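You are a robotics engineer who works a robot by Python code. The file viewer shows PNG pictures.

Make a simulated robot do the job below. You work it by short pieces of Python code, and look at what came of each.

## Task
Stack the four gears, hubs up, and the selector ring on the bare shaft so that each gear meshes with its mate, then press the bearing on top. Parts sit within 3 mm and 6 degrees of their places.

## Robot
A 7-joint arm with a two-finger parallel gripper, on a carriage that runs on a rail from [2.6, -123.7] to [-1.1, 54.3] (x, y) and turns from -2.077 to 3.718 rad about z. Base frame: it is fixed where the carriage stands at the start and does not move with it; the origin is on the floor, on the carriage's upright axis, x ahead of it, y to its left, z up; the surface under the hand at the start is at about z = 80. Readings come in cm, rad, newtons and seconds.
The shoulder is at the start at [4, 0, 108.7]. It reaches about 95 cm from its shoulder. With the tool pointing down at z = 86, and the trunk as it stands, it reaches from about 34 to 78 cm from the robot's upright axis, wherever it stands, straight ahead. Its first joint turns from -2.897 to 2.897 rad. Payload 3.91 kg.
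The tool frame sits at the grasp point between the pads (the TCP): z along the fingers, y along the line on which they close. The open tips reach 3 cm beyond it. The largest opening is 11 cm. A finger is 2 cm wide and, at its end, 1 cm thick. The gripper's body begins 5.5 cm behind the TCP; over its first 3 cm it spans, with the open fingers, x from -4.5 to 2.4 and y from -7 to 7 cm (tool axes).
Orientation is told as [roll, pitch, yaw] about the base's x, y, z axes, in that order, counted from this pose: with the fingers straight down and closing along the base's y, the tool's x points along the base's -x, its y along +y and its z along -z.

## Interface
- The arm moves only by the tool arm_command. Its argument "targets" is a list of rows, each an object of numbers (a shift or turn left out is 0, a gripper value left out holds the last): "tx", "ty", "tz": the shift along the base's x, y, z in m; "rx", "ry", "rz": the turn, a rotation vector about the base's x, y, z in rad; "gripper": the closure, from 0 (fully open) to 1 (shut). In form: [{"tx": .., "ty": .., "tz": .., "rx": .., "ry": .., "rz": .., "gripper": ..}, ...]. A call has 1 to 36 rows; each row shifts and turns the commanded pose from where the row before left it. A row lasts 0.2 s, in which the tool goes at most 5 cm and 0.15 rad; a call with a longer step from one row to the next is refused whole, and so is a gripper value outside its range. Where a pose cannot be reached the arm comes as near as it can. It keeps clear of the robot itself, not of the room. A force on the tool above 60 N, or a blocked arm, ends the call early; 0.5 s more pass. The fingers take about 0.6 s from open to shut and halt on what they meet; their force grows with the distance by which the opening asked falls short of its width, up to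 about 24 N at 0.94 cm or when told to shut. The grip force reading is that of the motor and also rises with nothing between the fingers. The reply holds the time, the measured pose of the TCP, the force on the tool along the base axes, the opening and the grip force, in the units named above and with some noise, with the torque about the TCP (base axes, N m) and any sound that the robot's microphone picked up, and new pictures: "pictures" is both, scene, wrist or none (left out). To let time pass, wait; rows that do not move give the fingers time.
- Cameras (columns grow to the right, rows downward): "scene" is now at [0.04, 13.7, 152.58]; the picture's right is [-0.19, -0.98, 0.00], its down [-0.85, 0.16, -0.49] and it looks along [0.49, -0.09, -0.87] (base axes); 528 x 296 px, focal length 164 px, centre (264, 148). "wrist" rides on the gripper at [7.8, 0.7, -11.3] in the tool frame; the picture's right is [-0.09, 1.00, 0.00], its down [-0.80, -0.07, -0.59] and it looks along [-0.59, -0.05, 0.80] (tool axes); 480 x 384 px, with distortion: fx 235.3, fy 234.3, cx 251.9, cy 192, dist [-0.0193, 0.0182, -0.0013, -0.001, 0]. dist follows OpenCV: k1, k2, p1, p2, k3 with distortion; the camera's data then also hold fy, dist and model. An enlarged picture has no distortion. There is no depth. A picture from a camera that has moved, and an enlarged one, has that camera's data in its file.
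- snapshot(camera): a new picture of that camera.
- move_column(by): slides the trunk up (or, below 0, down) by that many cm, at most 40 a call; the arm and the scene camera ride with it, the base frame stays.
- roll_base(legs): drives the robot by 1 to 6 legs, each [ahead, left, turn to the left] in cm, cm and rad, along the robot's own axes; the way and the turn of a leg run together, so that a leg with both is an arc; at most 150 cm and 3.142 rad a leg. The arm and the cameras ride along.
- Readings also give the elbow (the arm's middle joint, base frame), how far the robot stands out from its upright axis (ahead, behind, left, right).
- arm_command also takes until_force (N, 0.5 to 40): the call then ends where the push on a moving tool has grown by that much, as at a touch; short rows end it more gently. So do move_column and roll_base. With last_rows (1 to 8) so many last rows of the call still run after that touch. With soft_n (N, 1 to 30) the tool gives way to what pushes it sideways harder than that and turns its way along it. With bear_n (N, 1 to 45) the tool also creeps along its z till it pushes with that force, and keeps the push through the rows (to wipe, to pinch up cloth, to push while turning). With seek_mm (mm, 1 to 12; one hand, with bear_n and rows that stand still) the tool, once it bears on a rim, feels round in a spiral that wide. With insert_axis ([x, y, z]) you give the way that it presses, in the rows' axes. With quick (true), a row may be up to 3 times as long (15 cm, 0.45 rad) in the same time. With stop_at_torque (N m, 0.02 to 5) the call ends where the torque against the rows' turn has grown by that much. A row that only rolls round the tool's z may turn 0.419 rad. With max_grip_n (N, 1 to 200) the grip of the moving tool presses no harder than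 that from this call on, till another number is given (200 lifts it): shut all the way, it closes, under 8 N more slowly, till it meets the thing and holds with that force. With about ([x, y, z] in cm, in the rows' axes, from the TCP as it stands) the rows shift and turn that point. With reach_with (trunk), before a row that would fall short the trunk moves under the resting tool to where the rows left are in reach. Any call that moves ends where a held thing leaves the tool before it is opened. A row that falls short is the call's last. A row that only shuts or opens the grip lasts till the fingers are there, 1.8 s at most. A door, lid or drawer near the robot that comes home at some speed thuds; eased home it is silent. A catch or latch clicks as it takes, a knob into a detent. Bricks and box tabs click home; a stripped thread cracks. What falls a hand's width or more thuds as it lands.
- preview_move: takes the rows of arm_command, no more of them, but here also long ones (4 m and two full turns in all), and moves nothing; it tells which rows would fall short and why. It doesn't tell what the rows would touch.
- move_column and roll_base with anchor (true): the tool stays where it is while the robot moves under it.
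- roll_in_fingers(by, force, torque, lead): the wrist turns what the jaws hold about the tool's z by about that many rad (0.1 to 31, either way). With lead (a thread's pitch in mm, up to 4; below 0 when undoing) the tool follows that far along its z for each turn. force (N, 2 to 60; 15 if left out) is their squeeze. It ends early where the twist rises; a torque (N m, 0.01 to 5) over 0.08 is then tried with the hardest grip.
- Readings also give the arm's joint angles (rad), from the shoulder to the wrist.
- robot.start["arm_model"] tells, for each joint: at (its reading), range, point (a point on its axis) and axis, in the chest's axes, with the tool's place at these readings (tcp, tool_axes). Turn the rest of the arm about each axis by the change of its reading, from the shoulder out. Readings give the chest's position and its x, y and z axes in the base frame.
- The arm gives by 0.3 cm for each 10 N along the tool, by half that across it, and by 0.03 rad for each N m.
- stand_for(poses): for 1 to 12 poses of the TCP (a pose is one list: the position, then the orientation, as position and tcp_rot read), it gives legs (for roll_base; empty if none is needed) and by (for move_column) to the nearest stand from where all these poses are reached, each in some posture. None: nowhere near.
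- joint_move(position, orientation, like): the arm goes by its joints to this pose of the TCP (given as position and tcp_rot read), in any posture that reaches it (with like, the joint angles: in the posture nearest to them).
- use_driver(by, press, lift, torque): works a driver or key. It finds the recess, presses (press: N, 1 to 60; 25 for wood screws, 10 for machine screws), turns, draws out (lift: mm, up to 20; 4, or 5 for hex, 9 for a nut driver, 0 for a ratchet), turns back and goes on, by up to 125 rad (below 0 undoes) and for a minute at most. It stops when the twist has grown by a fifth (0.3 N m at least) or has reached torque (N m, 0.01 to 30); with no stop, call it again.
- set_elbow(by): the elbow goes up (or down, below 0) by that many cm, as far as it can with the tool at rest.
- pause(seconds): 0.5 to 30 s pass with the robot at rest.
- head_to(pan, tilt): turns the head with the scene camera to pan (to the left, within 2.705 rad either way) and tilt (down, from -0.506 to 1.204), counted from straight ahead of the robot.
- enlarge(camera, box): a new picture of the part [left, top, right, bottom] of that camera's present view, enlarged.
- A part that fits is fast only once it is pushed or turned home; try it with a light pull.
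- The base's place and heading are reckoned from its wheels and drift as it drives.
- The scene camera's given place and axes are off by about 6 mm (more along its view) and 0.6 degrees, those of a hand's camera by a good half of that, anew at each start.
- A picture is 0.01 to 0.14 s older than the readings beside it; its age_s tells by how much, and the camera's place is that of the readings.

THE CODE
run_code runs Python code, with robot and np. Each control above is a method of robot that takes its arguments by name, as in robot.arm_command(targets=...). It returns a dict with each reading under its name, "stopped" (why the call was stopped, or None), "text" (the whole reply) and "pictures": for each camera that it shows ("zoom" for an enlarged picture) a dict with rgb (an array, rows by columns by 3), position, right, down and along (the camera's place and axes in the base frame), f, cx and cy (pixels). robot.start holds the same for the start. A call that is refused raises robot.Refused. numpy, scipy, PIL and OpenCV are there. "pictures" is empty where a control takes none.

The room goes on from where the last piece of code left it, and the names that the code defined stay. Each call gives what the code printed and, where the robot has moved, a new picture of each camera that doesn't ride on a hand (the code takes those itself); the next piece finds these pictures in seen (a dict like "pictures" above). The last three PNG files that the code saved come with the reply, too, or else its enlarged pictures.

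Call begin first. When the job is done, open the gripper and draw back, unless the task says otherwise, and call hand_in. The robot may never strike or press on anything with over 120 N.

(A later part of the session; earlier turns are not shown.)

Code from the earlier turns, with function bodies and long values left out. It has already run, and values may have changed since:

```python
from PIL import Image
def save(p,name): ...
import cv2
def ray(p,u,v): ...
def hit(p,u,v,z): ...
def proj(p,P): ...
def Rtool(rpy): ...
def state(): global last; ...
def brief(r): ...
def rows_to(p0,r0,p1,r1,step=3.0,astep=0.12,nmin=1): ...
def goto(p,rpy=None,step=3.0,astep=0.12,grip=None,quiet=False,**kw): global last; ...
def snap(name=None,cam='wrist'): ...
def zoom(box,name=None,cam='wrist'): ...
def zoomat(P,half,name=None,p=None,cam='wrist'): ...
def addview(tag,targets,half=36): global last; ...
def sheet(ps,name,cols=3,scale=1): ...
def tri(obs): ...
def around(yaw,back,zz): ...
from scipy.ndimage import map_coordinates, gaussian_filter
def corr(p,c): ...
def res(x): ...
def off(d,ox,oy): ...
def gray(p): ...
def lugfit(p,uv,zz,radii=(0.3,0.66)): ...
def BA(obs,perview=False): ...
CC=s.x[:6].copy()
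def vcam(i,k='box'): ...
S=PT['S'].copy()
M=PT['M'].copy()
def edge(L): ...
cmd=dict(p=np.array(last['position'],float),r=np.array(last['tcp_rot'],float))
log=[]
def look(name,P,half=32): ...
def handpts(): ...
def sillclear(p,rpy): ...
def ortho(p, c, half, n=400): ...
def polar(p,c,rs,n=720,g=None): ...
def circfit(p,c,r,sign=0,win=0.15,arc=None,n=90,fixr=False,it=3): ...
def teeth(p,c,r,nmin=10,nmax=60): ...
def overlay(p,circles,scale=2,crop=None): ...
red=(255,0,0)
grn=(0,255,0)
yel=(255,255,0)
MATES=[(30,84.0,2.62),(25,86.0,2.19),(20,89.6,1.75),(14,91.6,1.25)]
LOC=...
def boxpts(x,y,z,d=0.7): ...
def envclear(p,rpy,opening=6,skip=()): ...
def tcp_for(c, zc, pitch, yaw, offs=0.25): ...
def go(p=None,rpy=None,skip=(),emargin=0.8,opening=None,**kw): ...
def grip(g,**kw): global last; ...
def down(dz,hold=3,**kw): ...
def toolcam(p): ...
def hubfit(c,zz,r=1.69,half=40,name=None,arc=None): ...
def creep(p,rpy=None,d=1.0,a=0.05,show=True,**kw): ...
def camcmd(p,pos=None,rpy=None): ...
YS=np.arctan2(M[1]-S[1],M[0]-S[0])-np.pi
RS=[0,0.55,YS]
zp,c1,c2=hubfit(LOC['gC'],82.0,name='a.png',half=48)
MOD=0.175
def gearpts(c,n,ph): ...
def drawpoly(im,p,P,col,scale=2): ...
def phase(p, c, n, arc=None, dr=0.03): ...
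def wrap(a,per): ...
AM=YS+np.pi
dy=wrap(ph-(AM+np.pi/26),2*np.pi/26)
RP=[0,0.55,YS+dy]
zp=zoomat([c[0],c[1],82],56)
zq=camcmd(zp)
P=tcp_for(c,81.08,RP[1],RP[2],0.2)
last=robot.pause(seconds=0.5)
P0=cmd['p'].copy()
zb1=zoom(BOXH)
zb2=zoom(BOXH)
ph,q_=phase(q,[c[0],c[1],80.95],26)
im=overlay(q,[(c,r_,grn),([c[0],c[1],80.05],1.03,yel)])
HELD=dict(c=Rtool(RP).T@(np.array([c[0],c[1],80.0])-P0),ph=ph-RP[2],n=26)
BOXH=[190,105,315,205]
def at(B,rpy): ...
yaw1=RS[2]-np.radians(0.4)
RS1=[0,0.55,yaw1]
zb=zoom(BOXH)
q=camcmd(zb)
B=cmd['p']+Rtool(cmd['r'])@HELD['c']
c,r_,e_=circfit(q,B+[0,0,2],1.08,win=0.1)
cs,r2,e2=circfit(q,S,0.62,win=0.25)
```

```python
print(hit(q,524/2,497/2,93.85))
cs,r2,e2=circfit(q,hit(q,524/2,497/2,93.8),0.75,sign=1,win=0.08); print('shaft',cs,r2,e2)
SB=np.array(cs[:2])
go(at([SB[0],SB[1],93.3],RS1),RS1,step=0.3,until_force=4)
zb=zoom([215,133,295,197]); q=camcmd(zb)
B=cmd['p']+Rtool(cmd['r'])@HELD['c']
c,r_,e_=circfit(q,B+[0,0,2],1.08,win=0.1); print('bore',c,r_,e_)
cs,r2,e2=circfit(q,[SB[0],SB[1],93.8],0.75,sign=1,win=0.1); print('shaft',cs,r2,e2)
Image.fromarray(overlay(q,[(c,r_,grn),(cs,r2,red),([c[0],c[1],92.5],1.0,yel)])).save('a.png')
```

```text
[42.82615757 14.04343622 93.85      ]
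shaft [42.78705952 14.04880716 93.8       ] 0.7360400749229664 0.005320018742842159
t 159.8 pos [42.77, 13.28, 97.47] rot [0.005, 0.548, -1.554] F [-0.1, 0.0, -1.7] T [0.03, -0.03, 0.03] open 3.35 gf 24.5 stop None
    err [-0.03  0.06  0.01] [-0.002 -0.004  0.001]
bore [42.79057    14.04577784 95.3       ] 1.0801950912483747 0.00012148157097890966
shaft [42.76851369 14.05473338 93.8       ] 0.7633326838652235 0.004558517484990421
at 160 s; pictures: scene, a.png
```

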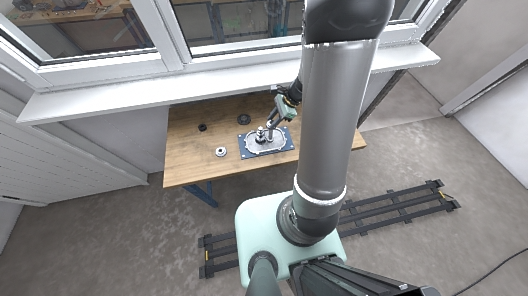

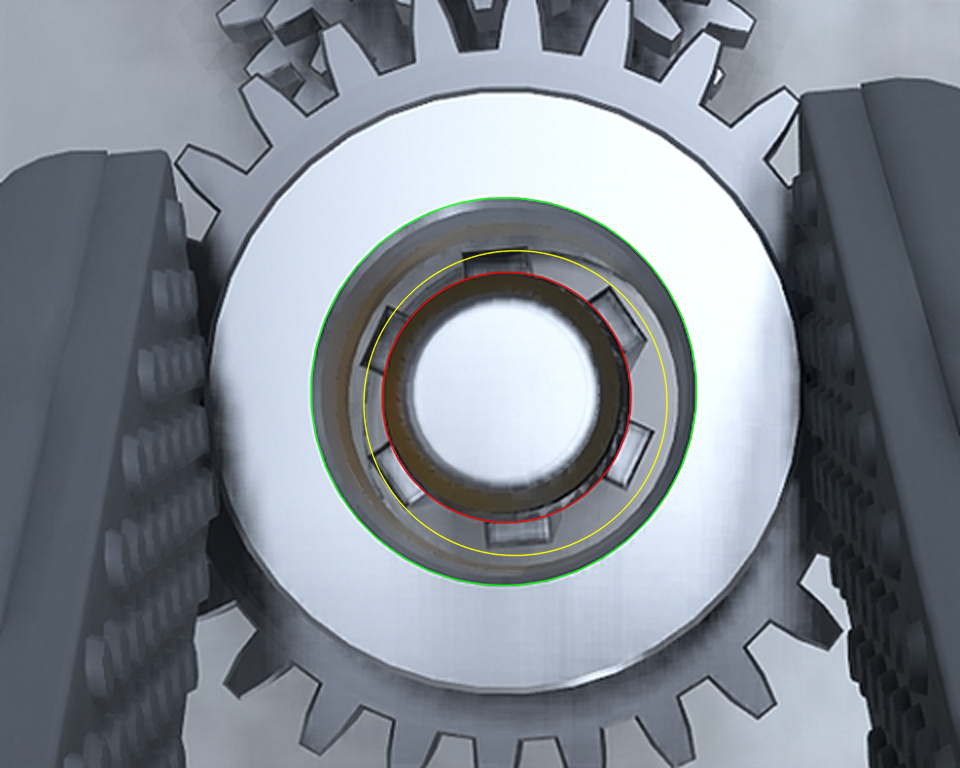

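```python
SB=SB+[-0.035,0.025]
def slide(zb,rpy=None,step=0.25,f=6,**kw):
    rpy=cmd['r'] if rpy is None else rpy
    r=go(at([SB[0],SB[1],zb],rpy),rpy,step=step,until_force=f,quiet=True,emargin=None,**kw)
    r2=robot.pause(seconds=0.5)
    Bm=np.array(r2['position'])+Rtool(r2['tcp_rot'])@HELD['c']
    print('aim',zb,'cmd',(cmd['p']+Rtool(cmd['r'])@HELD['c']).round(2),'meas',Bm.round(2),'F',r2['force'],'T',r2['ft_torque'],'open',r2['opening'],r['stopped'])
    return r['stopped'] is None
for zb_ in (92.0,90.5,88,85.5):
    if not slide(zb_,step=0.15 if zb_>91 else 0.4): break
zb=zoom(BOXH,'a.png')
```

```text
aim 92.0 cmd [42.75 14.07 92.  ] meas [42.73 14.11 92.07] F [-4.1, 0.1, -1.3] T [0.01, 0.11, 0.03] open 3.35 None
aim 90.5 cmd [42.75 14.07 90.5 ] meas [42.82 14.07 90.44] F [-2.0, -0.7, 0.4] T [-0.03, 0.12, 0.05] open 3.35 None
aim 88 cmd [42.75 14.07 88.  ] meas [42.73 14.17 87.95] F [-2.8, -0.4, -0.7] T [0.01, 0.12, 0.05] open 3.35 None
aim 85.5 cmd [42.75 14.07 85.5 ] meas [42.8  14.09 85.51] F [-3.5, -1.8, -0.9] T [-0.01, 0.11, 0.03] open 3.35 None
at 169 s; pictures: scene, a.png
```

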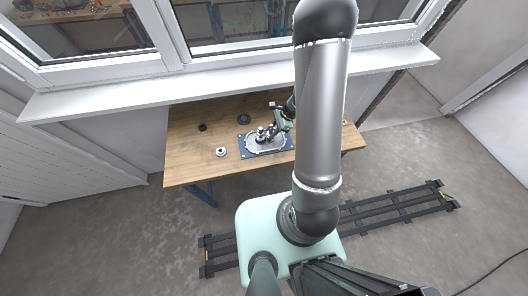

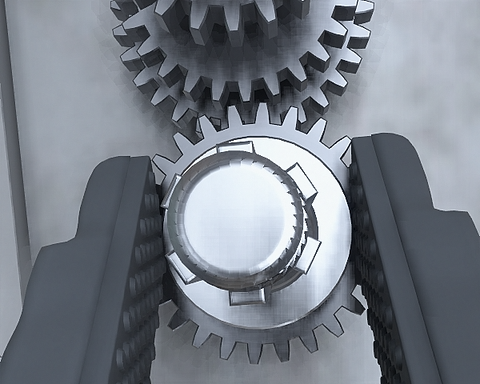

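```python
SB=SB+[-0.04,-0.01]
slide(84.3,step=0.3)
zb=zoom([210,95,290,159]); Image.fromarray(cv2.resize(zb['rgb'].astype(np.uint8),None,fx=2,fy=2,interpolation=cv2.INTER_CUBIC)).save('a.png')
```

```text
aim 84.3 cmd [42.71 14.06 84.3 ] meas [42.71 14.12 84.24] F [1.0, 0.0, -1.2] T [0.01, 0.0, 0.02] open 3.35 None
at 171 s; pictures: scene, a.png
```

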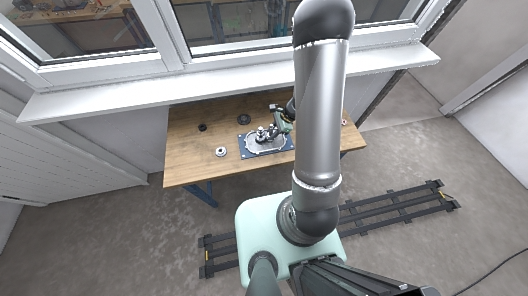

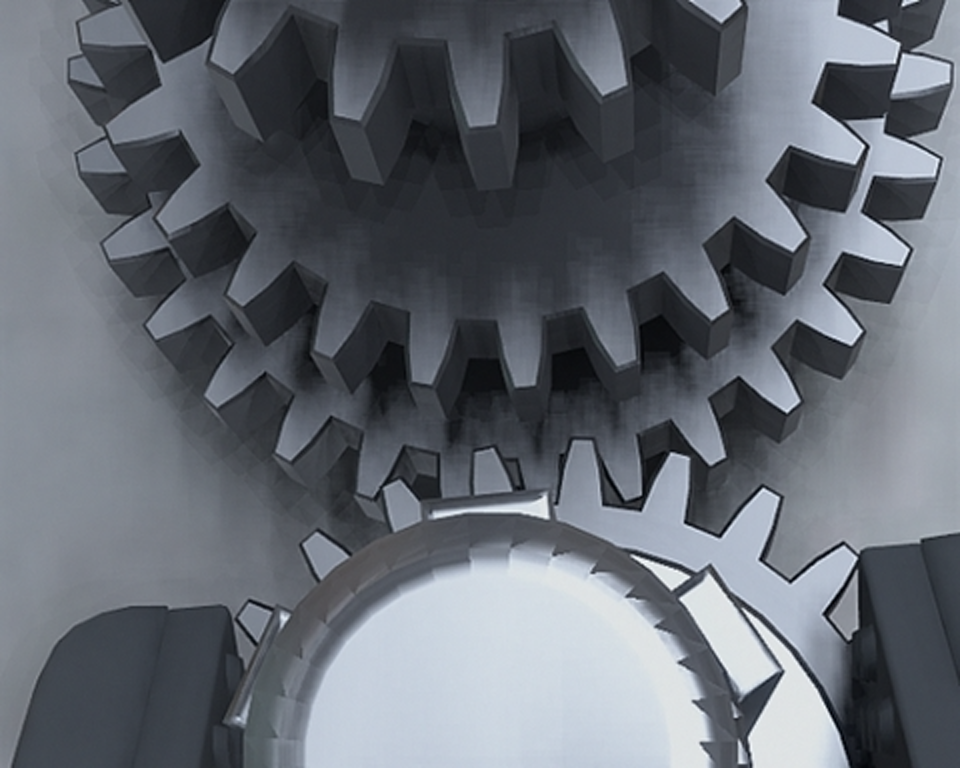

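```python
if slide(83.4,step=0.12,f=5):
    slide(82.6,step=0.08,f=6)
zb=zoom([210,95,290,159]); Image.fromarray(cv2.resize(zb['rgb'].astype(np.uint8),None,fx=2,fy=2,interpolation=cv2.INTER_CUBIC)).save('a.png')
```

```text
aim 83.4 cmd [42.71 14.06 83.4 ] meas [42.73 13.98 83.33] F [0.2, -0.5, -2.1] T [-0.01, -0.01, -0.02] open 3.35 None
aim 82.6 cmd [42.82 14.12 83.17] meas [42.82 14.12 83.17] F [-0.4, 0.2, -0.1] T [-0.03, 0.0, -0.01] open 3.35 stopped in row 11: the force on the tool changed by as much as was asked; the commanded pose now lies on the row's line, as far along as the tool got
at 176 s; pictures: scene, a.png
```

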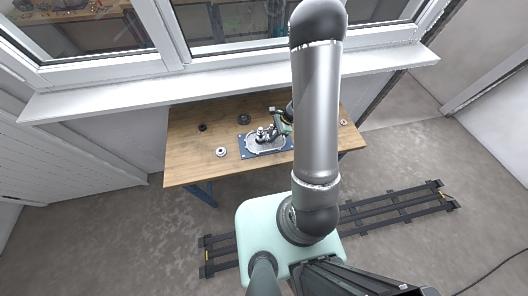

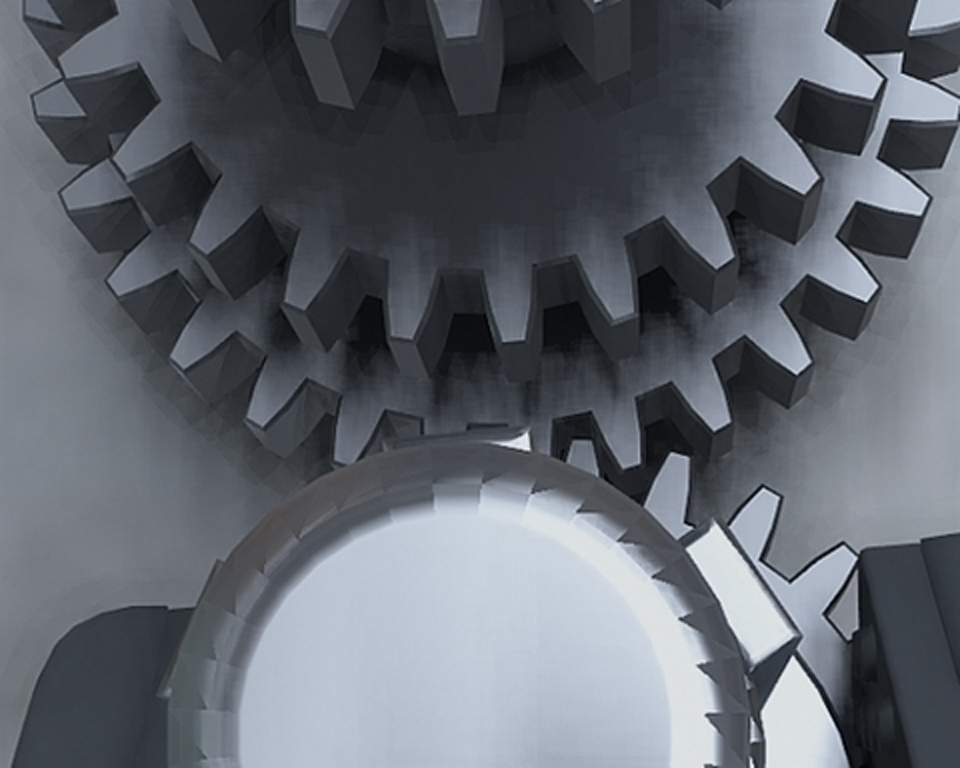

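```python
grip(0.55)
go(cmd['p']+[0,-1,2],step=0.7,emargin=0.5,quiet=True)
go(cmd['p']+[0,-2,10],step=1.5,quiet=True)
go([38,14,102],[0,0,0],quiet=True)
def boxview(name,zc=87,half=54,extra=()):
    w=snap(); zp=corr(zoomat([42.7,16.3,zc],half,None,corr(w,CC)),CC)
    Image.fromarray(overlay(zp,list(extra))).save(name); return zp
zp=boxview('a.png',86,44,[([S[0],S[1],85.05],1.69,red)])
```

```text
t 176.9 pos [42.77, 13.3, 87.34] rot [0.002, 0.55, -1.555] F [-0.7, 0.7, -0.3] T [0.02, 0.0, 0.0] open 4.97 gf 0.0 stop None
at 183 s; pictures: scene, a.png
```

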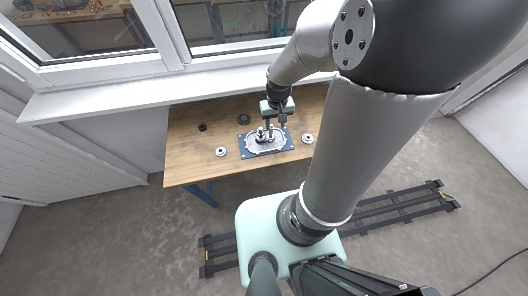

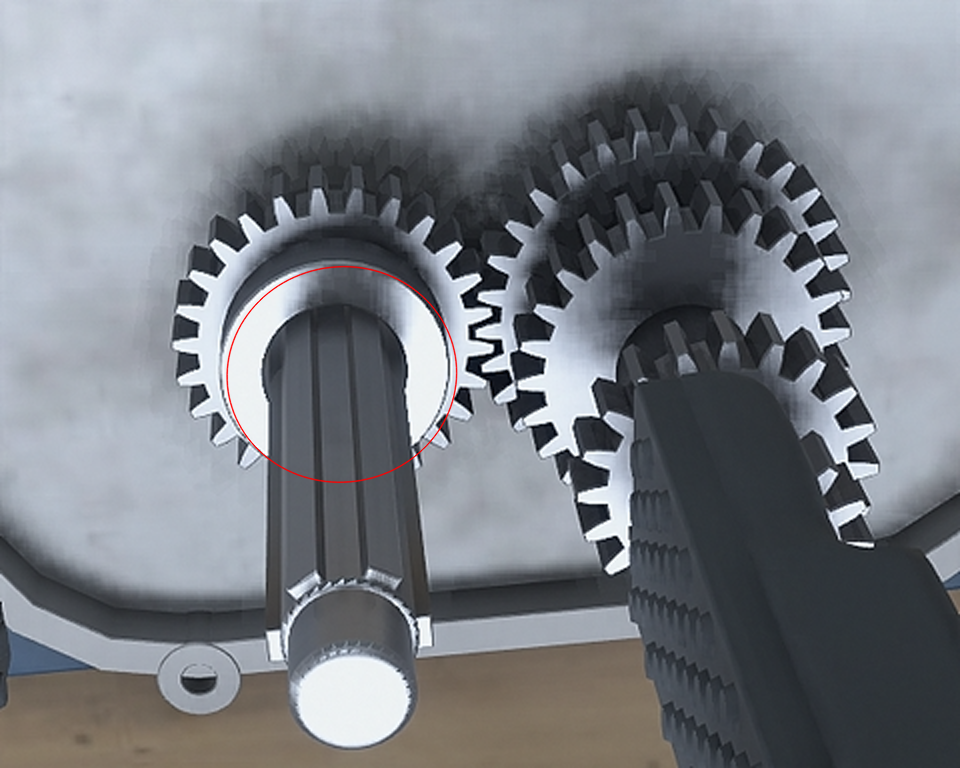

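```python
def measure_gear(c,n,half=56,name=None,ztab=80.0):
    w=snap(); zp=zoomat([c[0],c[1],ztab+1.5],half,None,camcmd(w)); q=camcmd(zp)
    c1,r1,e1=circfit(q,[c[0],c[1],ztab+2.0],1.08,win=0.35); c1,r1,e1=circfit(q,c1,1.08,win=0.08)
    ph,qq=phase(q,[c1[0],c1[1],ztab+0.95],n)
    print('bore',c1.round(3),round(r1,3),round(e1,4),'phase',round(np.degrees(ph),2),round(qq,2))
    if name:
        im=overlay(q,[(c1,r1,grn)]); drawpoly(im,q,gearpts([c1[0],c1[1],ztab+0.95],n,ph),red); Image.fromarray(im).save(name)
    return c1,ph
go([42,30,103],[0,0,-0.8],quiet=True,grip=0.48)
P=tcp_for(LOC['gA'],81.1,RS[1],RS[2],0.2)
print(envclear(P,RS,5.7,('gA',)))
go([P[0],P[1],101],RS,quiet=True)
go(P+[0,0,4],RS,step=2); print(last['joint angles'])
c,ph=measure_gear(LOC['gA'],31,name='a.png',half=48)
```

```text
{'body': ('plate', 5.1), 'cam': ('mate', 14.0), 'fing': ('table', 1.1), 'sill': 9.8}
t 188.6 pos [41.33, 38.32, 87.84] rot [-0.004, 0.547, -1.549] F [-0.3, 0.2, -0.9] T [-0.01, 0.02, -0.02] open 5.72 gf 0.3 stop None
    err [-0.04 -0.06 -0.34] [-0.003  0.003  0.003]
[-0.293, 0.606, 0.091, 2.185, 1.26, 0.487, 0.733]
bore [41.432 39.23  82.   ] 1.096 0.0002 phase 6.97 3.2
at 189 s; pictures: scene, a.png
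```

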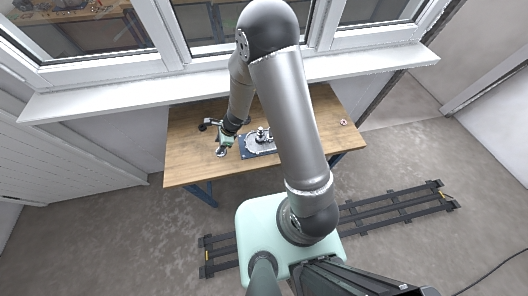

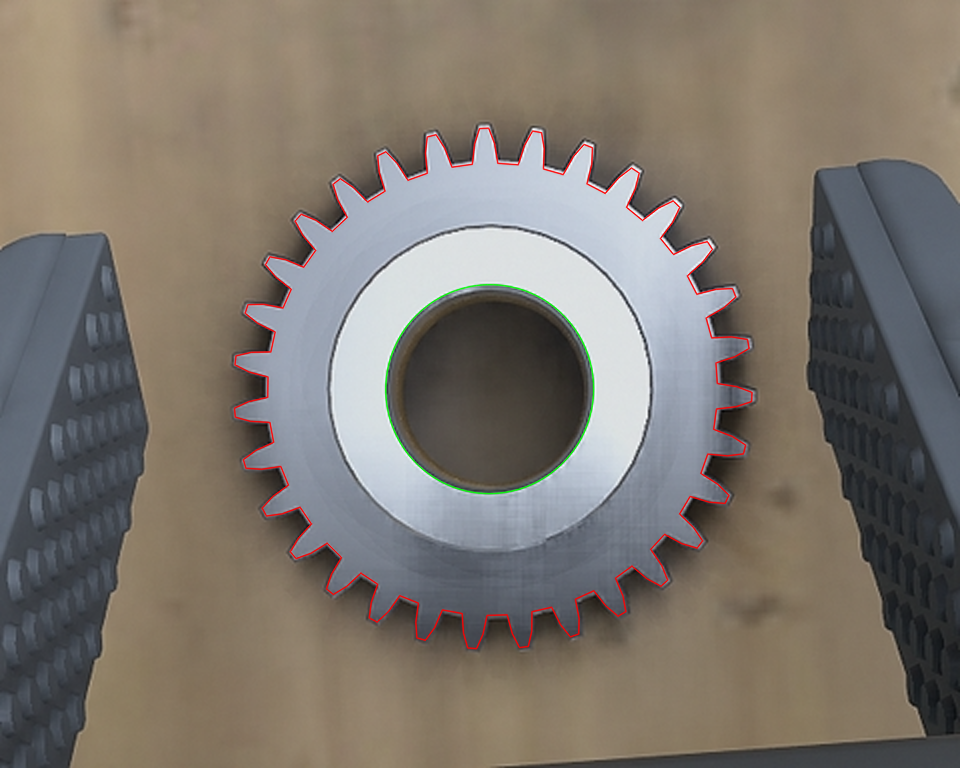

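```python
print(np.round(log[-7:],2)[:,:3])
def fixz(c,n,**kw):
    w=snap(); zp=zoomat([c[0],c[1],81.5],48,None,camcmd(w)); q=camcmd(zp)
    c1,r1,e1=circfit(q,[c[0],c[1],82.0],1.08,win=0.35); c1,r1,e1=circfit(q,c1,1.08,win=0.08)
    dz=(q['position'][2]-82)*(1.0792/r1-1); print('r',r1,'dz',dz); return dz
cmd['p'][2]+=fixz(c,31)
c,ph=measure_gear(c,31,half=48)
dy=wrap(ph-(AM+np.pi/31),2*np.pi/31); print('turn',np.degrees(dy))
RP=[0,0.55,YS+dy]
go(tcp_for(c,81.1,RP[1],RP[2],0.2)+[0,0,1.3],RP,skip=('gA',),step=1)
c,ph=measure_gear(c,31); fixz(c,31)
def pick_gear(key,c,n,RP,name='a.png'):
    global HELD,last
    go(tcp_for(c,81.1,RP[1],RP[2],0.2),RP,skip=(key,),step=0.4,until_force=4)
    if last['stopped']: return
    grip(1.0); last=robot.pause(seconds=0.5); brief(last)
    P0=cmd['p'].copy()
    q=camcmd(zoom(BOXH)); c0,r_,e_=circfit(q,c,1.08,win=0.25); c0,r_,e_=circfit(q,c0,1.08,win=0.08); print(c0,r_,e_)
    del LOC[key]
    go(cmd['p']+[0,0,3],step=0.7)
    q=camcmd(zoom([175,93,330,217]),P0); c,r_,e_=circfit(q,c0,1.08,win=0.15); print(c,r_,e_)
    ph,q_=phase(q,[c[0],c[1],80.95],n,arc=[(AM,0.9),(AM+np.pi,0.8)])
    im=overlay(q,[(c,r_,grn),([c[0],c[1],80.05],1.03,yel)]); drawpoly(im,q,gearpts([c[0],c[1],80.95],n,ph),red); Image.fromarray(im).save(name)
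    HELD=dict(c=Rtool(RP).T@(np.array([c[0],c[1],80.0])-P0),ph=ph-RP[2],n=n); print(HELD,q_,'yaw to seat off by',np.degrees(wrap(AM+np.pi/n-HELD['ph']-YS,2*np.pi/n)))
pick_gear('gA',c,31,RP)
```

```text
[[ 0.    0.    0.  ]
 [-0.17 -0.08 -0.39]
 [-0.15 -0.28 -0.2 ]
 [ 0.06  0.11 -0.3 ]
 [-0.07  0.08 -0.37]
 [ 0.02 -0.   -0.38]
 [-0.04 -0.06 -0.34]]
r 1.0971640348463787 dz -0.3251509903608648
bore [41.439 39.223 82.   ] 1.079 0.0001 phase 7.06 2.87
turn 2.9844061724363766
t 189.5 pos [41.33, 38.34, 85.68] rot [-0.004, 0.545, -1.498] F [0.0, -0.2, 1.5] T [0.01, -0.01, 0.01] open 5.72 gf 0.1 stop None
    err [-0.18  0.03  0.2 ] [-0.005  0.003  0.002]
bore [41.475 39.11  82.   ] 1.07 0.0047 phase 7.26 2.56
r 1.0714167830366017 dz 0.12464857516495413
t 190.7 pos [41.53, 38.32, 84.06] rot [-0.004, 0.545, -1.5] F [-0.4, -0.3, 0.6] T [-0.02, 0.01, 0.0] open 5.72 gf 0.0 stop None
    err [-0.01  0.12 -0.12] [-0.005  0.003  0.   ]
t 191.5 pos [41.53, 38.31, 84.07] rot [-0.004, 0.545, -1.5] F [0.1, 0.3, -0.5] T [0.04, -0.04, 0.0] open 3.35 gf 24.0 stop None
t 192.0 pos [41.53, 38.31, 84.07] rot [-0.004, 0.545, -1.5] F [0.5, 0.6, 0.0] T [0.04, 0.0, 0.02] open 3.35 gf 24.1 stop None
[41.48128509 39.07695547 82.        ] 1.0746685919541903 0.0001361998273856635
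t 193.3 pos [41.4, 38.26, 87.2] rot [-0.004, 0.545, -1.5] F [0.0, 0.6, -1.8] T [-0.01, -0.02, 0.05] open 3.35 gf 24.8 stop None
    err [-0.14  0.06  0.02] [-0.005  0.003  0.   ]
[41.47869451 39.07801836 82.        ] 1.073139411979354 0.0009810328867565499
{'c': array([-1.43156989e+00,  1.85346909e-03,  4.02568772e+00]), 'ph': np.float64(1.6282232892798714), 'n': 31} 2.732310462284869 yaw to seat off by -0.38709677419355504
at 193 s; pictures: scene, a.png
```

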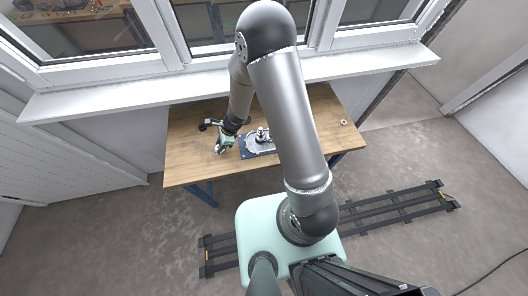

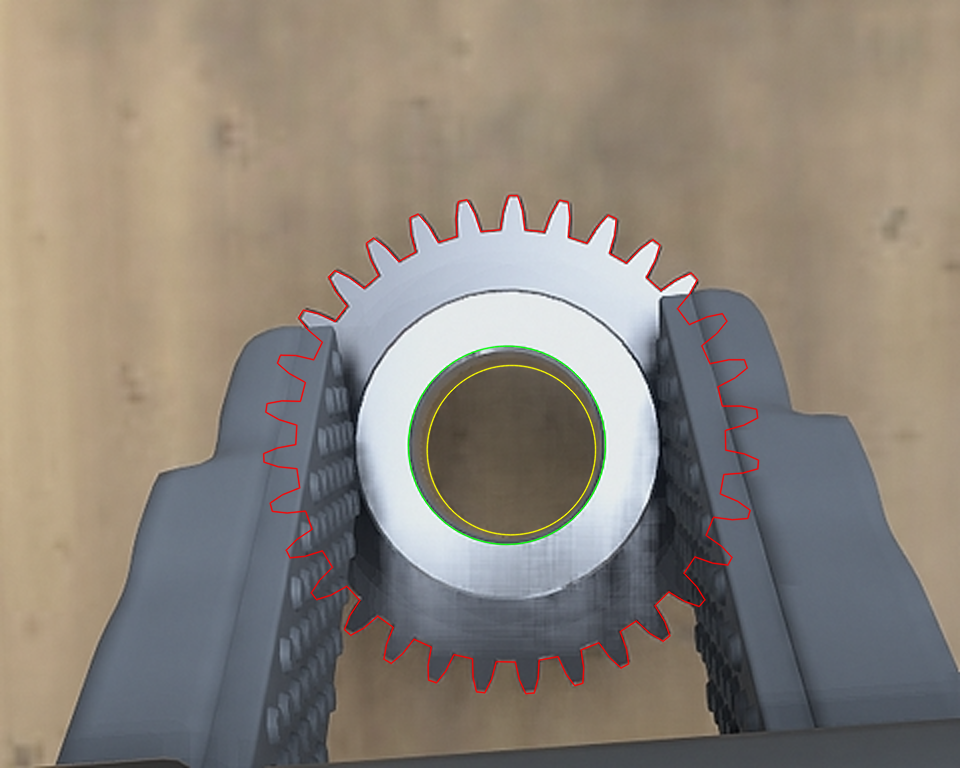

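```python
yaw1=YS+wrap(AM+np.pi/31-HELD['ph']-YS,2*np.pi/31); RS1=[0,0.55,yaw1]
B=cmd['p']+Rtool(cmd['r'])@HELD['c']
go(at([B[0],B[1],97],RS1),RS1,step=2,quiet=True)
go(at([SB[0],SB[1],97],RS1),RS1,step=2.5,quiet=True)
go(at([SB[0],SB[1],94.8],RS1),RS1,step=1)
def through(name='a.png',box=[200,90,310,200],rb=1.08,hb=2.0,guess=None):
    zb=zoom(box); q=camcmd(zb)
    B=cmd['p']+Rtool(cmd['r'])@HELD['c']
    c,r_,e_=circfit(q,B+[0,0,hb],rb,win=0.1); print('bore',c.round(3),round(r_,3),round(e_,4))
    best=None
    for dx in (-0.2,-0.1,0,0.1,0.2):
        for dy_ in (-0.2,-0.1,0,0.1,0.2):
            cs,r2,e2=circfit(q,[B[0]+dx,B[1]+dy_,93.8],0.75,sign=1,win=0.08,it=2)
            sc=e2+abs(r2-0.75)*0.3
            if best is None or sc<best[0]: best=(sc,cs,r2,e2)
    _,cs,r2,e2=best; print('shaft',cs.round(3),round(r2,3),round(e2,4))
    im=overlay(q,[(c,r_,grn),(cs,r2,red),([cs[0],cs[1],92.5],0.98,yel)])
    Mc=cs+(M-S); 
    for n,zz,_ in MATES[2:]:
        ph,qq=phase(q,[Mc[0],Mc[1],zz],n,arc=[(YS,1.6)]); print('mate',n,'off',round(np.degrees(wrap(ph-YS,2*np.pi/n)),2),round(qq,2))
    drawpoly(im,q,gearpts([Mc[0],Mc[1],91.6],14,YS),red)
    Image.fromarray(im).save(name)
    return c,cs,q
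c,cs,q=through(box=[180,85,325,201])
```

```text
t 199.1 pos [42.56, 13.32, 99.19] rot [-0.002, 0.548, -1.552] F [-1.1, -0.2, -1.5] T [-0.05, -0.02, -0.01] open 3.35 gf 23.9 stop None
    err [-0.16  0.14  0.21] [-0.002  0.002  0.006]
bore [42.711 14.065 96.8  ] 1.074 0.0003
shaft [42.826 13.973 93.8  ] 0.757 0.0061
mate 20 off -0.13 1.65
mate 14 off 0.11 1.91
at 199 s; pictures: scene, a.png
```

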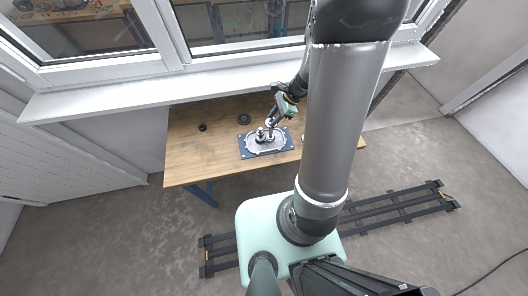

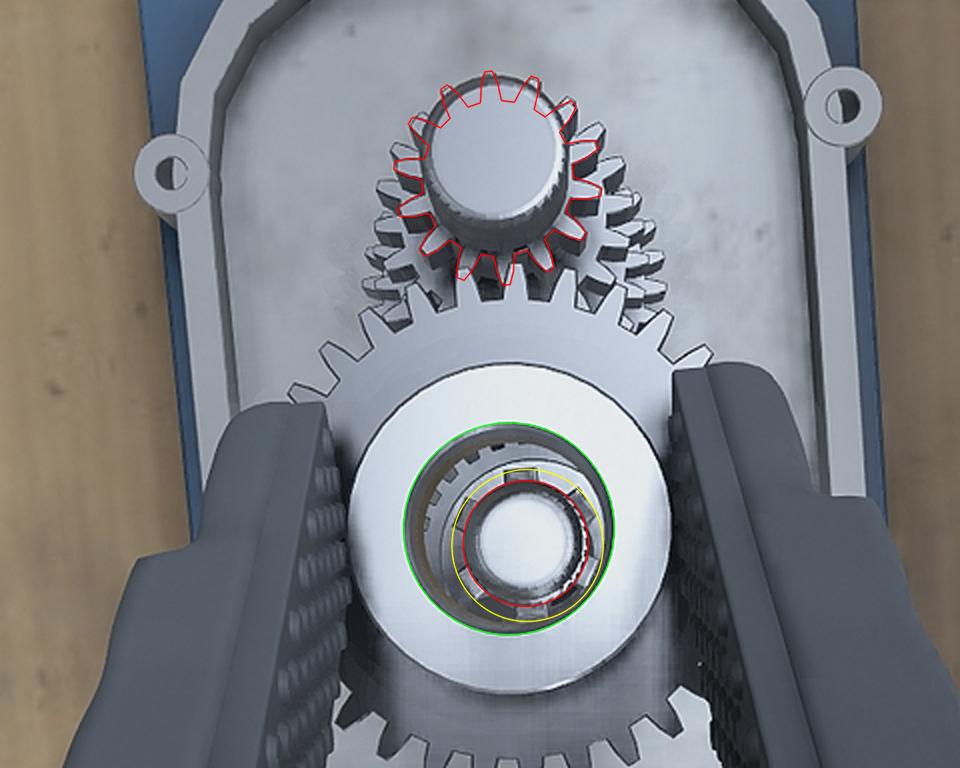

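```python
SB=cs[:2]+[-0.02,0.0]
slide(93.3,step=0.3,f=4)
c,cs,q=through(box=[205,110,305,190])
def slide2(zb,gain=0.01,**kw):
    global SB
    ok=slide(zb,**kw)
    if ok:
        F=np.mean([robot.pause(seconds=0.5)['force'] for _ in range(1)],0)
        if np.hypot(*F[:2])>1.5: SB=SB+np.clip(gain*F[:2],-0.08,0.08)
    return ok
SB=SB+(cs[:2]-c[:2])+[-0.03,0.01]
for zb_ in (92.0,90.5,88,86.4):
    if not slide2(zb_,step=0.15 if zb_>91 else 0.4): break
zb=zoom([210,85,290,149]); Image.fromarray(cv2.resize(zb['rgb'].astype(np.uint8),None,fx=2,fy=2,interpolation=cv2.INTER_CUBIC)).save('b.png')
```

```text
aim 93.3 cmd [42.81 13.97 93.3 ] meas [42.78 14.09 93.41] F [-0.3, -0.4, -2.0] T [0.01, -0.01, 0.02] open 3.35 None
bore [42.809 13.971 95.3  ] 1.075 0.0001
shaft [42.791 13.973 93.8  ] 0.76 0.004
mate 20 off -0.28 1.65
mate 14 off -0.53 2.43
aim 92.0 cmd [42.76 13.98 92.  ] meas [42.65 14.06 92.15] F [1.0, 0.5, -2.1] T [-0.05, -0.01, 0.0] open 3.35 None
aim 90.5 cmd [42.76 13.98 90.5 ] meas [42.74 14.04 90.65] F [1.2, 2.4, -2.2] T [0.05, -0.01, -0.02] open 3.35 None
aim 88 cmd [42.73 13.99 90.35] meas [42.73 13.99 90.35] F [1.4, 2.2, -0.9] T [0.07, -0.02, -0.01] open 3.35 stopped in row 3: the force on the tool changed by as much as was asked; the commanded pose now lies on the row's line, as far along as the tool got
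at 208 s; pictures: scene, a.png, b.png
```

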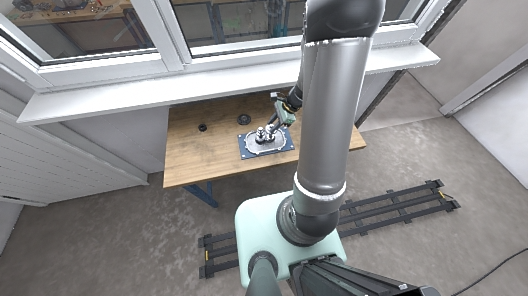

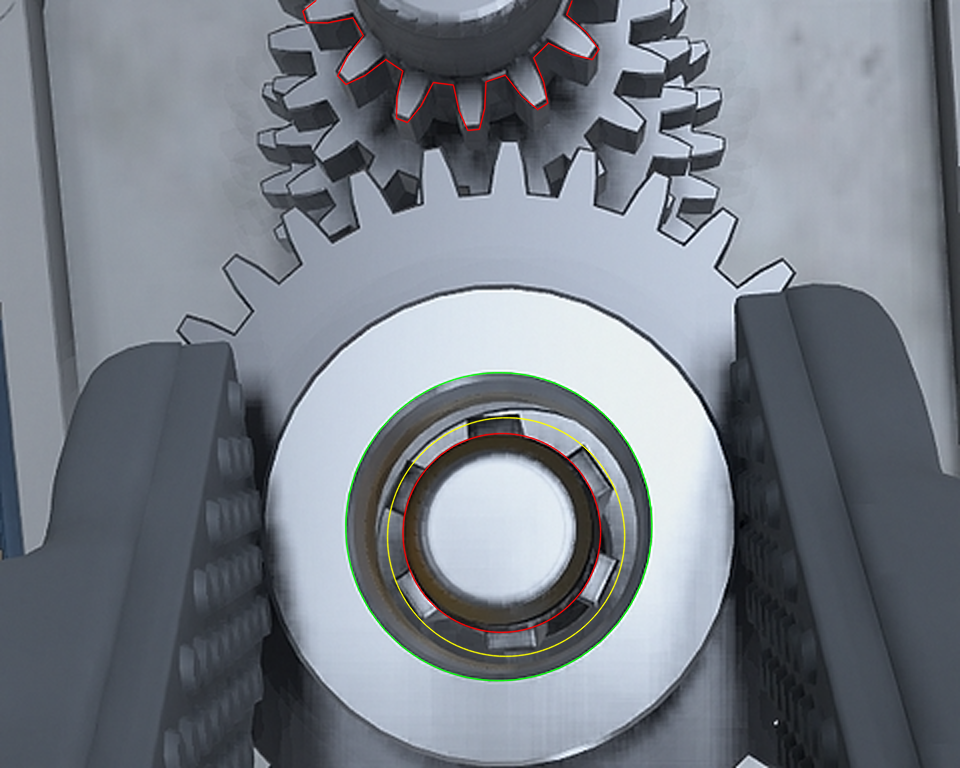

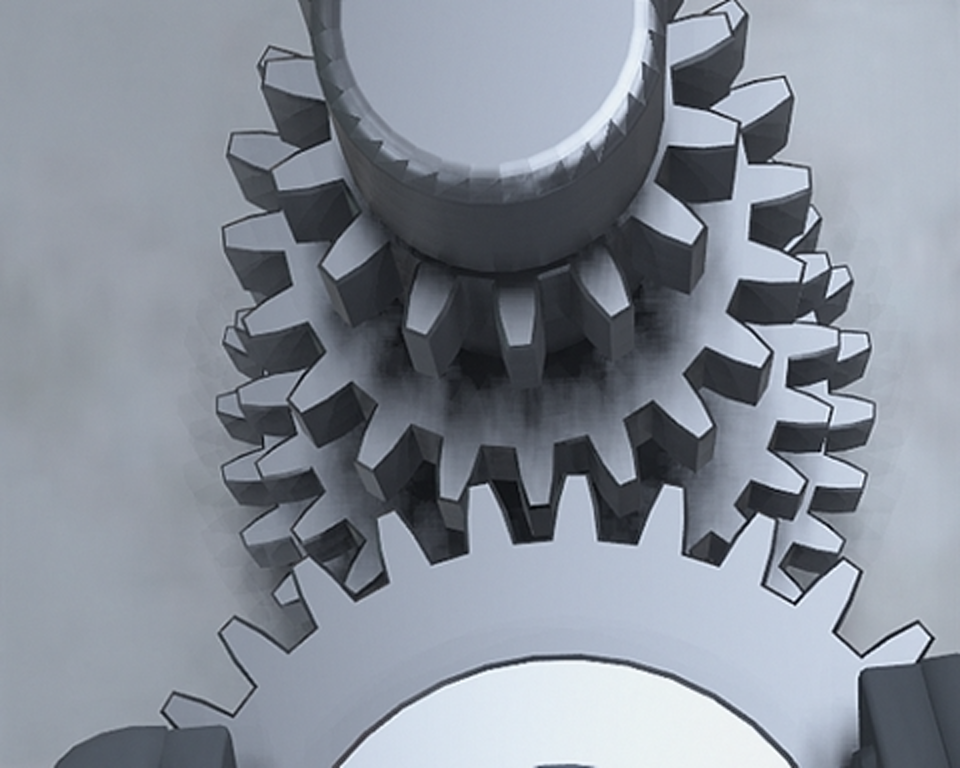

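```python
q=camcmd(zoom([205,110,305,190])); B=cmd['p']+Rtool(cmd['r'])@HELD['c']
c,r_,e_=circfit(q,B+[0,0,2],1.69,win=0.15); print(B,c,r_,e_)
im=overlay(q,[(B+[0,0,2],1.69,grn)]); drawpoly(im,q,gearpts(B+[0,0,0.95],31,HELD['ph']+cmd['r'][2]),red); Image.fromarray(im).save('a.png')
def nudge(d,hold=3):
    r=go(cmd['p']+np.array(d,float),emargin=None,hold=hold,quiet=True)
    print((cmd['p']+Rtool(cmd['r'])@HELD['c']).round(2),(np.array(r['position'])+Rtool(r['tcp_rot'])@HELD['c']).round(2),'F',r['force'],'T',r['ft_torque'],r['stopped']); return r
for i in range(5):
    r=nudge([0.005,0.008,-0.08])
    if r['force'][2]>5: break
```

```text
[42.73415385 13.9906684  90.35335822] [42.73075813 13.98074409 92.35335822] 1.6482242493609867 0.0033718213488281856
[42.74 14.   90.27] [42.73 13.99 90.31] F [1.1, 2.3, -1.0] T [0.12, -0.04, -0.02] None
[42.74 14.01 90.19] [42.71 14.15 90.11] F [-0.6, -1.1, -1.9] T [-0.05, 0.02, -0.01] None
[42.75 14.01 90.11] [42.72 14.16 90.06] F [0.5, 0.2, -1.1] T [-0.01, 0.01, -0.02] None
[42.75 14.02 90.03] [42.73 14.08 89.96] F [0.4, 0.6, -1.4] T [-0.05, -0.02, 0.0] None
[42.76 14.03 89.95] [42.72 14.08 89.93] F [-2.1, -0.2, -1.7] T [-0.01, 0.06, 0.02] None
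at 213 s; pictures: scene, a.png
```

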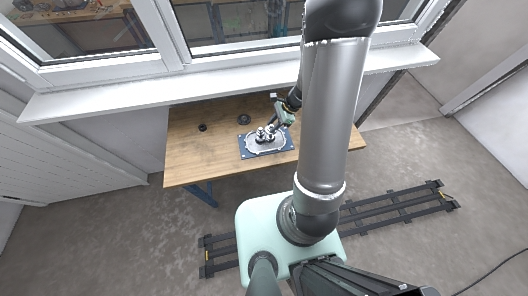

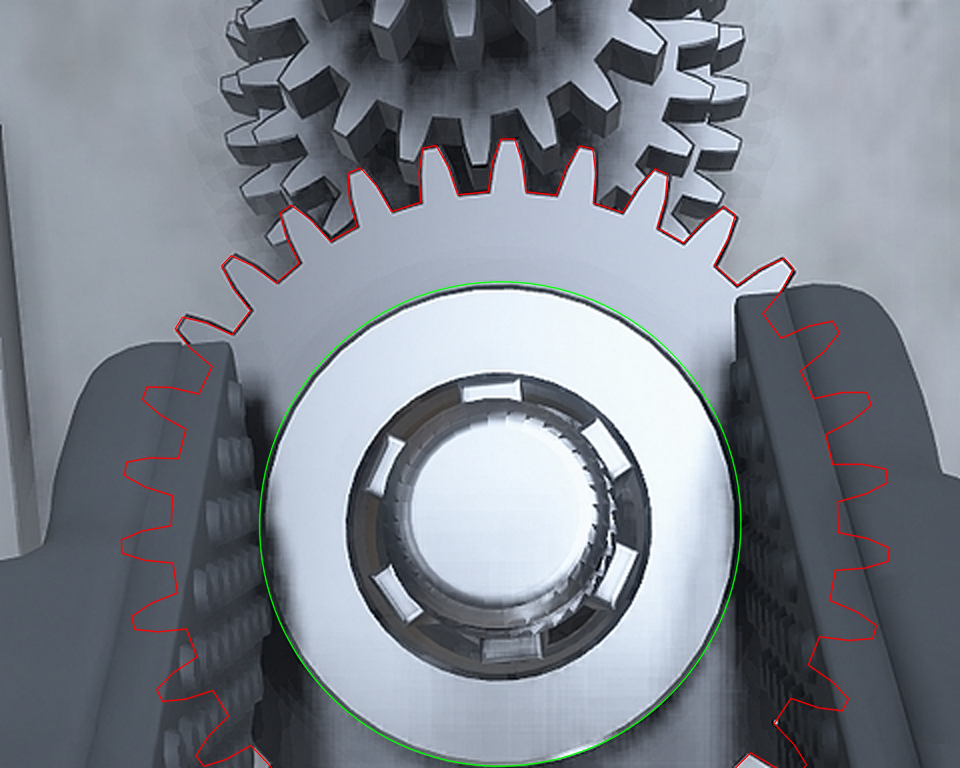

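```python
SB=np.array([42.735,14.02])
for zb_ in (89,88,87,86.3):
    if not slide2(zb_,step=0.2,f=7): break
zb=zoom([210,85,290,149]); Image.fromarray(cv2.resize(zb['rgb'].astype(np.uint8),None,fx=2,fy=2,interpolation=cv2.INTER_CUBIC)).save('b.png')
```

```text
aim 89 cmd [42.74 14.02 89.  ] meas [42.67 14.09 88.99] F [-0.4, -0.6, -2.5] T [-0.03, 0.0, 0.03] open 3.35 None
aim 88 cmd [42.74 14.02 88.  ] meas [42.73 14.18 87.81] F [-0.6, 0.3, -2.3] T [-0.02, 0.0, 0.03] open 3.35 None
aim 87 cmd [42.74 14.02 87.  ] meas [42.73 14.08 86.91] F [0.2, 0.2, -2.3] T [-0.04, 0.02, 0.01] open 3.35 None
aim 86.3 cmd [42.74 14.02 86.3 ] meas [42.8  14.2  86.31] F [0.0, -0.2, -2.9] T [-0.04, 0.0, 0.0] open 3.35 None
at 222 s; pictures: scene, b.png
```

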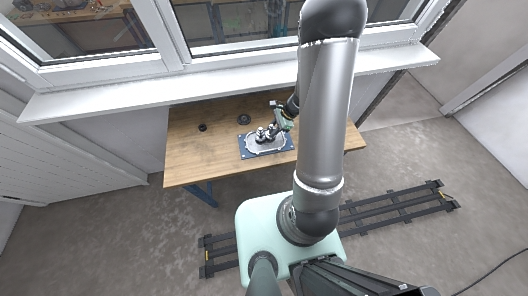

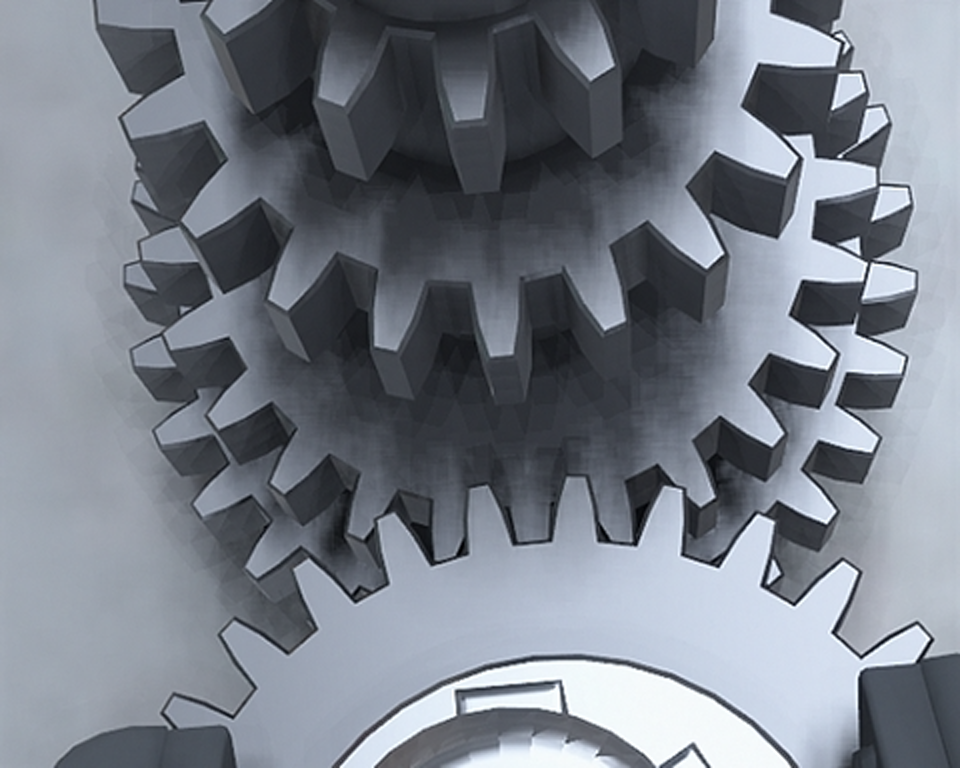

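```python
if slide(85.4,step=0.12,f=5):
    slide(84.6,step=0.08,f=6)
zb=zoom([210,85,290,149]); Image.fromarray(cv2.resize(zb['rgb'].astype(np.uint8),None,fx=2,fy=2,interpolation=cv2.INTER_CUBIC)).save('b.png')
```

```text
aim 85.4 cmd [42.74 14.02 85.4 ] meas [42.72 14.19 85.26] F [-0.1, 0.5, -1.4] T [-0.02, 0.0, 0.0] open 3.35 None
aim 84.6 cmd [42.81 14.1  84.92] meas [42.82 14.11 84.92] F [-0.5, -0.5, 0.2] T [0.02, -0.02, -0.01] open 3.35 stopped in row 8: the force on the tool changed by as much as was asked; the commanded pose now lies on the row's line, as far along as the tool got
at 227 s; pictures: scene, b.png
```

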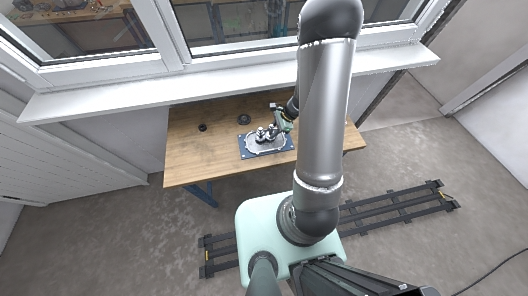

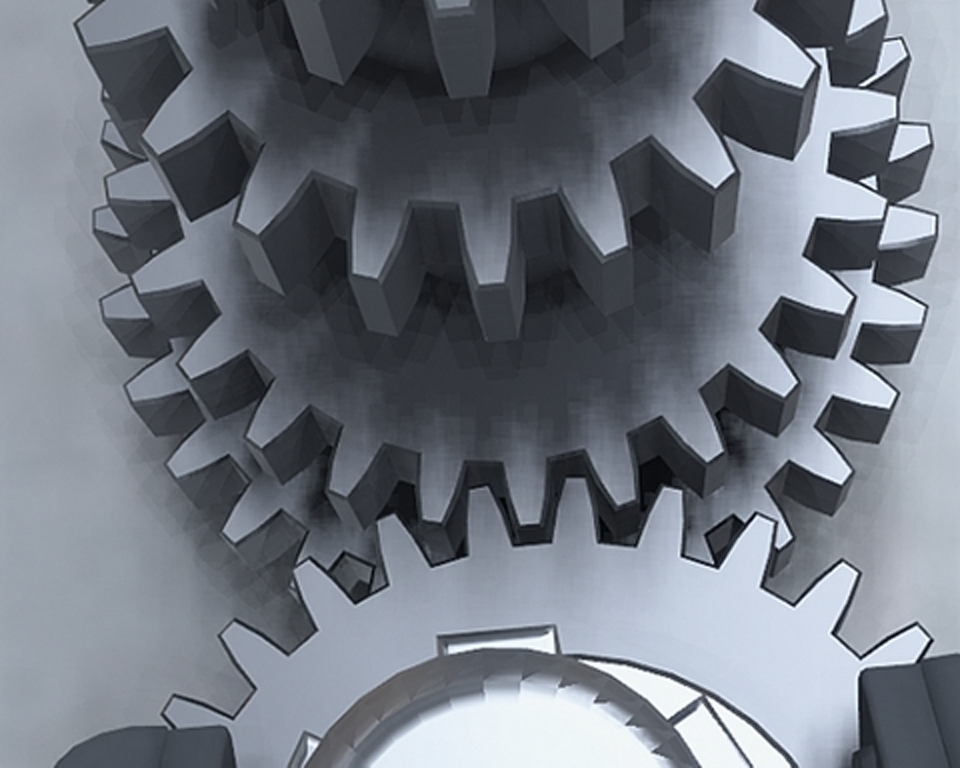

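```python
def sync(n):
    e=np.mean(log[-n:],0); cmd['p']=cmd['p']+e[:3]; print('sync',e.round(3))
grip(0.55)
go(cmd['p']+[0,-1,2],step=0.7,emargin=0.5,quiet=True)
go(cmd['p']+[0,-2,9],step=1.5,quiet=True)
go([38,15,102],[0,0,0],quiet=True,grip=0.0)
zp=boxview('a.png',87,44)
go([44,40,101],[0,0,0],quiet=True,grip=0.42)
sync(4)
RR=[0,-0.58,0.0]
go([48,46,90],RR,step=2); print(last['joint angles'],last['elbow'])
P=tcp_for(LOC['ring'],80.25,RR[1],RR[2],0.15); print(P,envclear(P+[0,0,2],RR,6.4,('ring',)))
creep([53,47.5,86],d=2)
```

```text
t 227.8 pos [42.82, 13.22, 89.09] rot [0.003, 0.552, -1.551] F [0.1, -0.7, 0.0] T [0.01, -0.03, 0.02] open 4.96 gf 0.0 stop None
sync [-0.085 -0.05   0.13  -0.003 -0.002  0.   ]
t 238.0 pos [47.95, 45.9, 90.13] rot [0.003, -0.582, -0.007] F [0.3, 0.7, 0.1] T [-0.02, -0.02, 0.01] open 6.44 gf 0.0 stop None
    err [-0.05 -0.1   0.13] [ 0.003 -0.002 -0.005]
[-1.25, 0.731, -0.578, 1.99, -0.506, 0.129, 1.37] [14.75, 38.8, 134.89]
[56.84239084 47.8        83.30741189] {'body': ('table', 8.6), 'cam': ('table', 6.9), 'fing': ('table', 2.2), 'sill': 2.8}
238.9 [49.26, 46.31, 89.22] [-1.21, 0.768, -0.552, 1.943, -0.499, 0.129, 1.36] [-0.1, 0.9, 0.1] [ 0.01 -0.06  0.22]
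239.7 [50.4, 46.74, 88.13] [-1.176, 0.805, -0.531, 1.902, -0.496, 0.127, 1.351] [-0.7, 0.5, -0.8] [-0.1  -0.01  0.13]
240.6 [51.87, 47.06, 87.08] [-1.14, 0.84, -0.506, 1.854, -0.49, 0.131, 1.34] [-1.4, 0.2, 1.0] [ 0.12 -0.06  0.08]
241.5 [52.96, 47.39, 86.17] [-1.108, 0.871, -0.487, 1.812, -0.487, 0.136, 1.332] [0.0, 0.3, 0.5] [-0.04 -0.11  0.17]
at 241 s; pictures: scene, a.png
```

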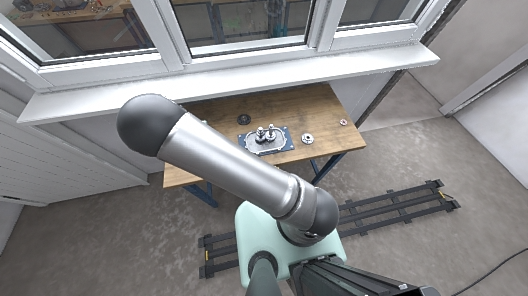

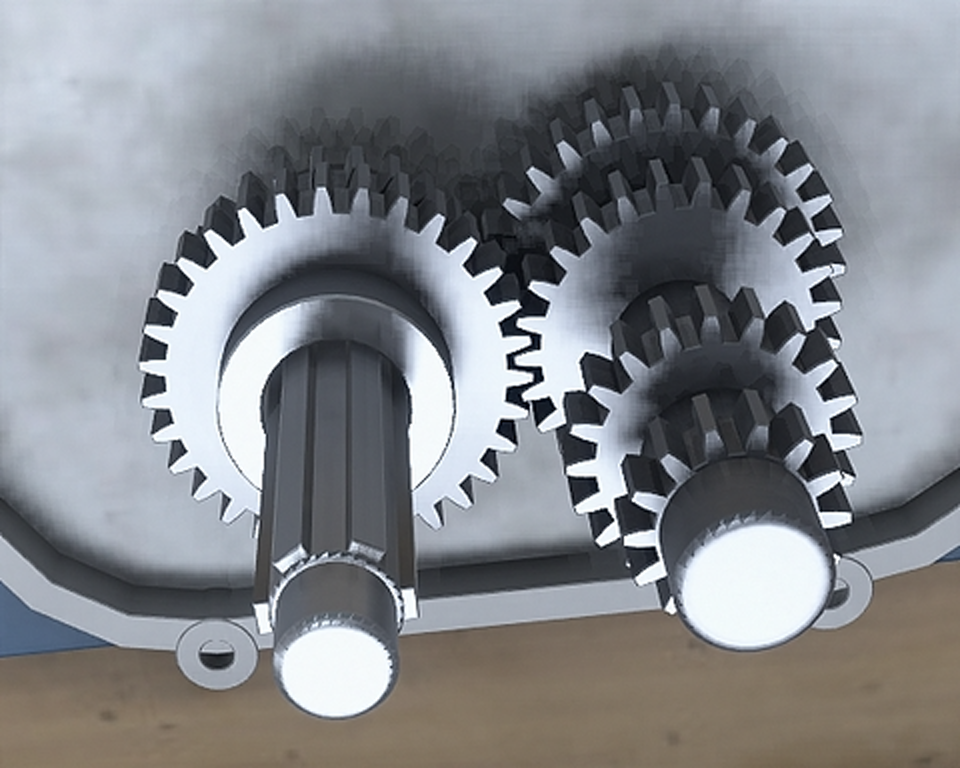

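```python
sync(5)
def ringfit(c,zz=81.6,half=56,name=None,gain=2.0):
    w=snap(); zp=zoomat([c[0],c[1],zz-0.5],half,None,camcmd(w)); q=camcmd(zp)
    c1,r1,e1=circfit(q,[c[0],c[1],zz],2.08,win=0.3); print('ring',c1.round(2),round(r1,3),round(e1,3))
    if name:
        qq=dict(q); qq['rgb']=np.clip(q['rgb']*gain,0,255); Image.fromarray(overlay(qq,[(c1,r1,red),([c1[0],c1[1],80],r1,grn)])).save(name)
    return c1,q
c,q=ringfit(LOC['ring'],half=44,name='a.png')
creep(P+[0,0,2],d=1.5,skip=('ring',))
c,q=ringfit(LOC['ring'],name='b.png')
```

```text
sync [-0.012 -0.07   0.146  0.002 -0.001 -0.006]
ring [57.87 47.77 81.6 ] 2.097 0.003
242.3 [54.26, 47.58, 85.87] [-1.07, 0.887, -0.463, 1.77, -0.487, 0.148, 1.312] [0.4, 0.1, -0.1] [-0.01  0.03  0.  ]
243.0 [55.6, 47.73, 85.51] [-1.03, 0.906, -0.438, 1.728, -0.487, 0.162, 1.293] [-0.4, -0.2, 0.4] [ 0.04  0.05 -0.08]
243.7 [56.92, 47.79, 85.21] [-0.993, 0.92, -0.414, 1.686, -0.487, 0.178, 1.272] [0.2, -0.1, 0.2] [ 0.08 -0.01 -0.1 ]
ring [57.8  47.79 81.6 ] 2.105 0.003
at 244 s; pictures: scene, a.png, b.png
```

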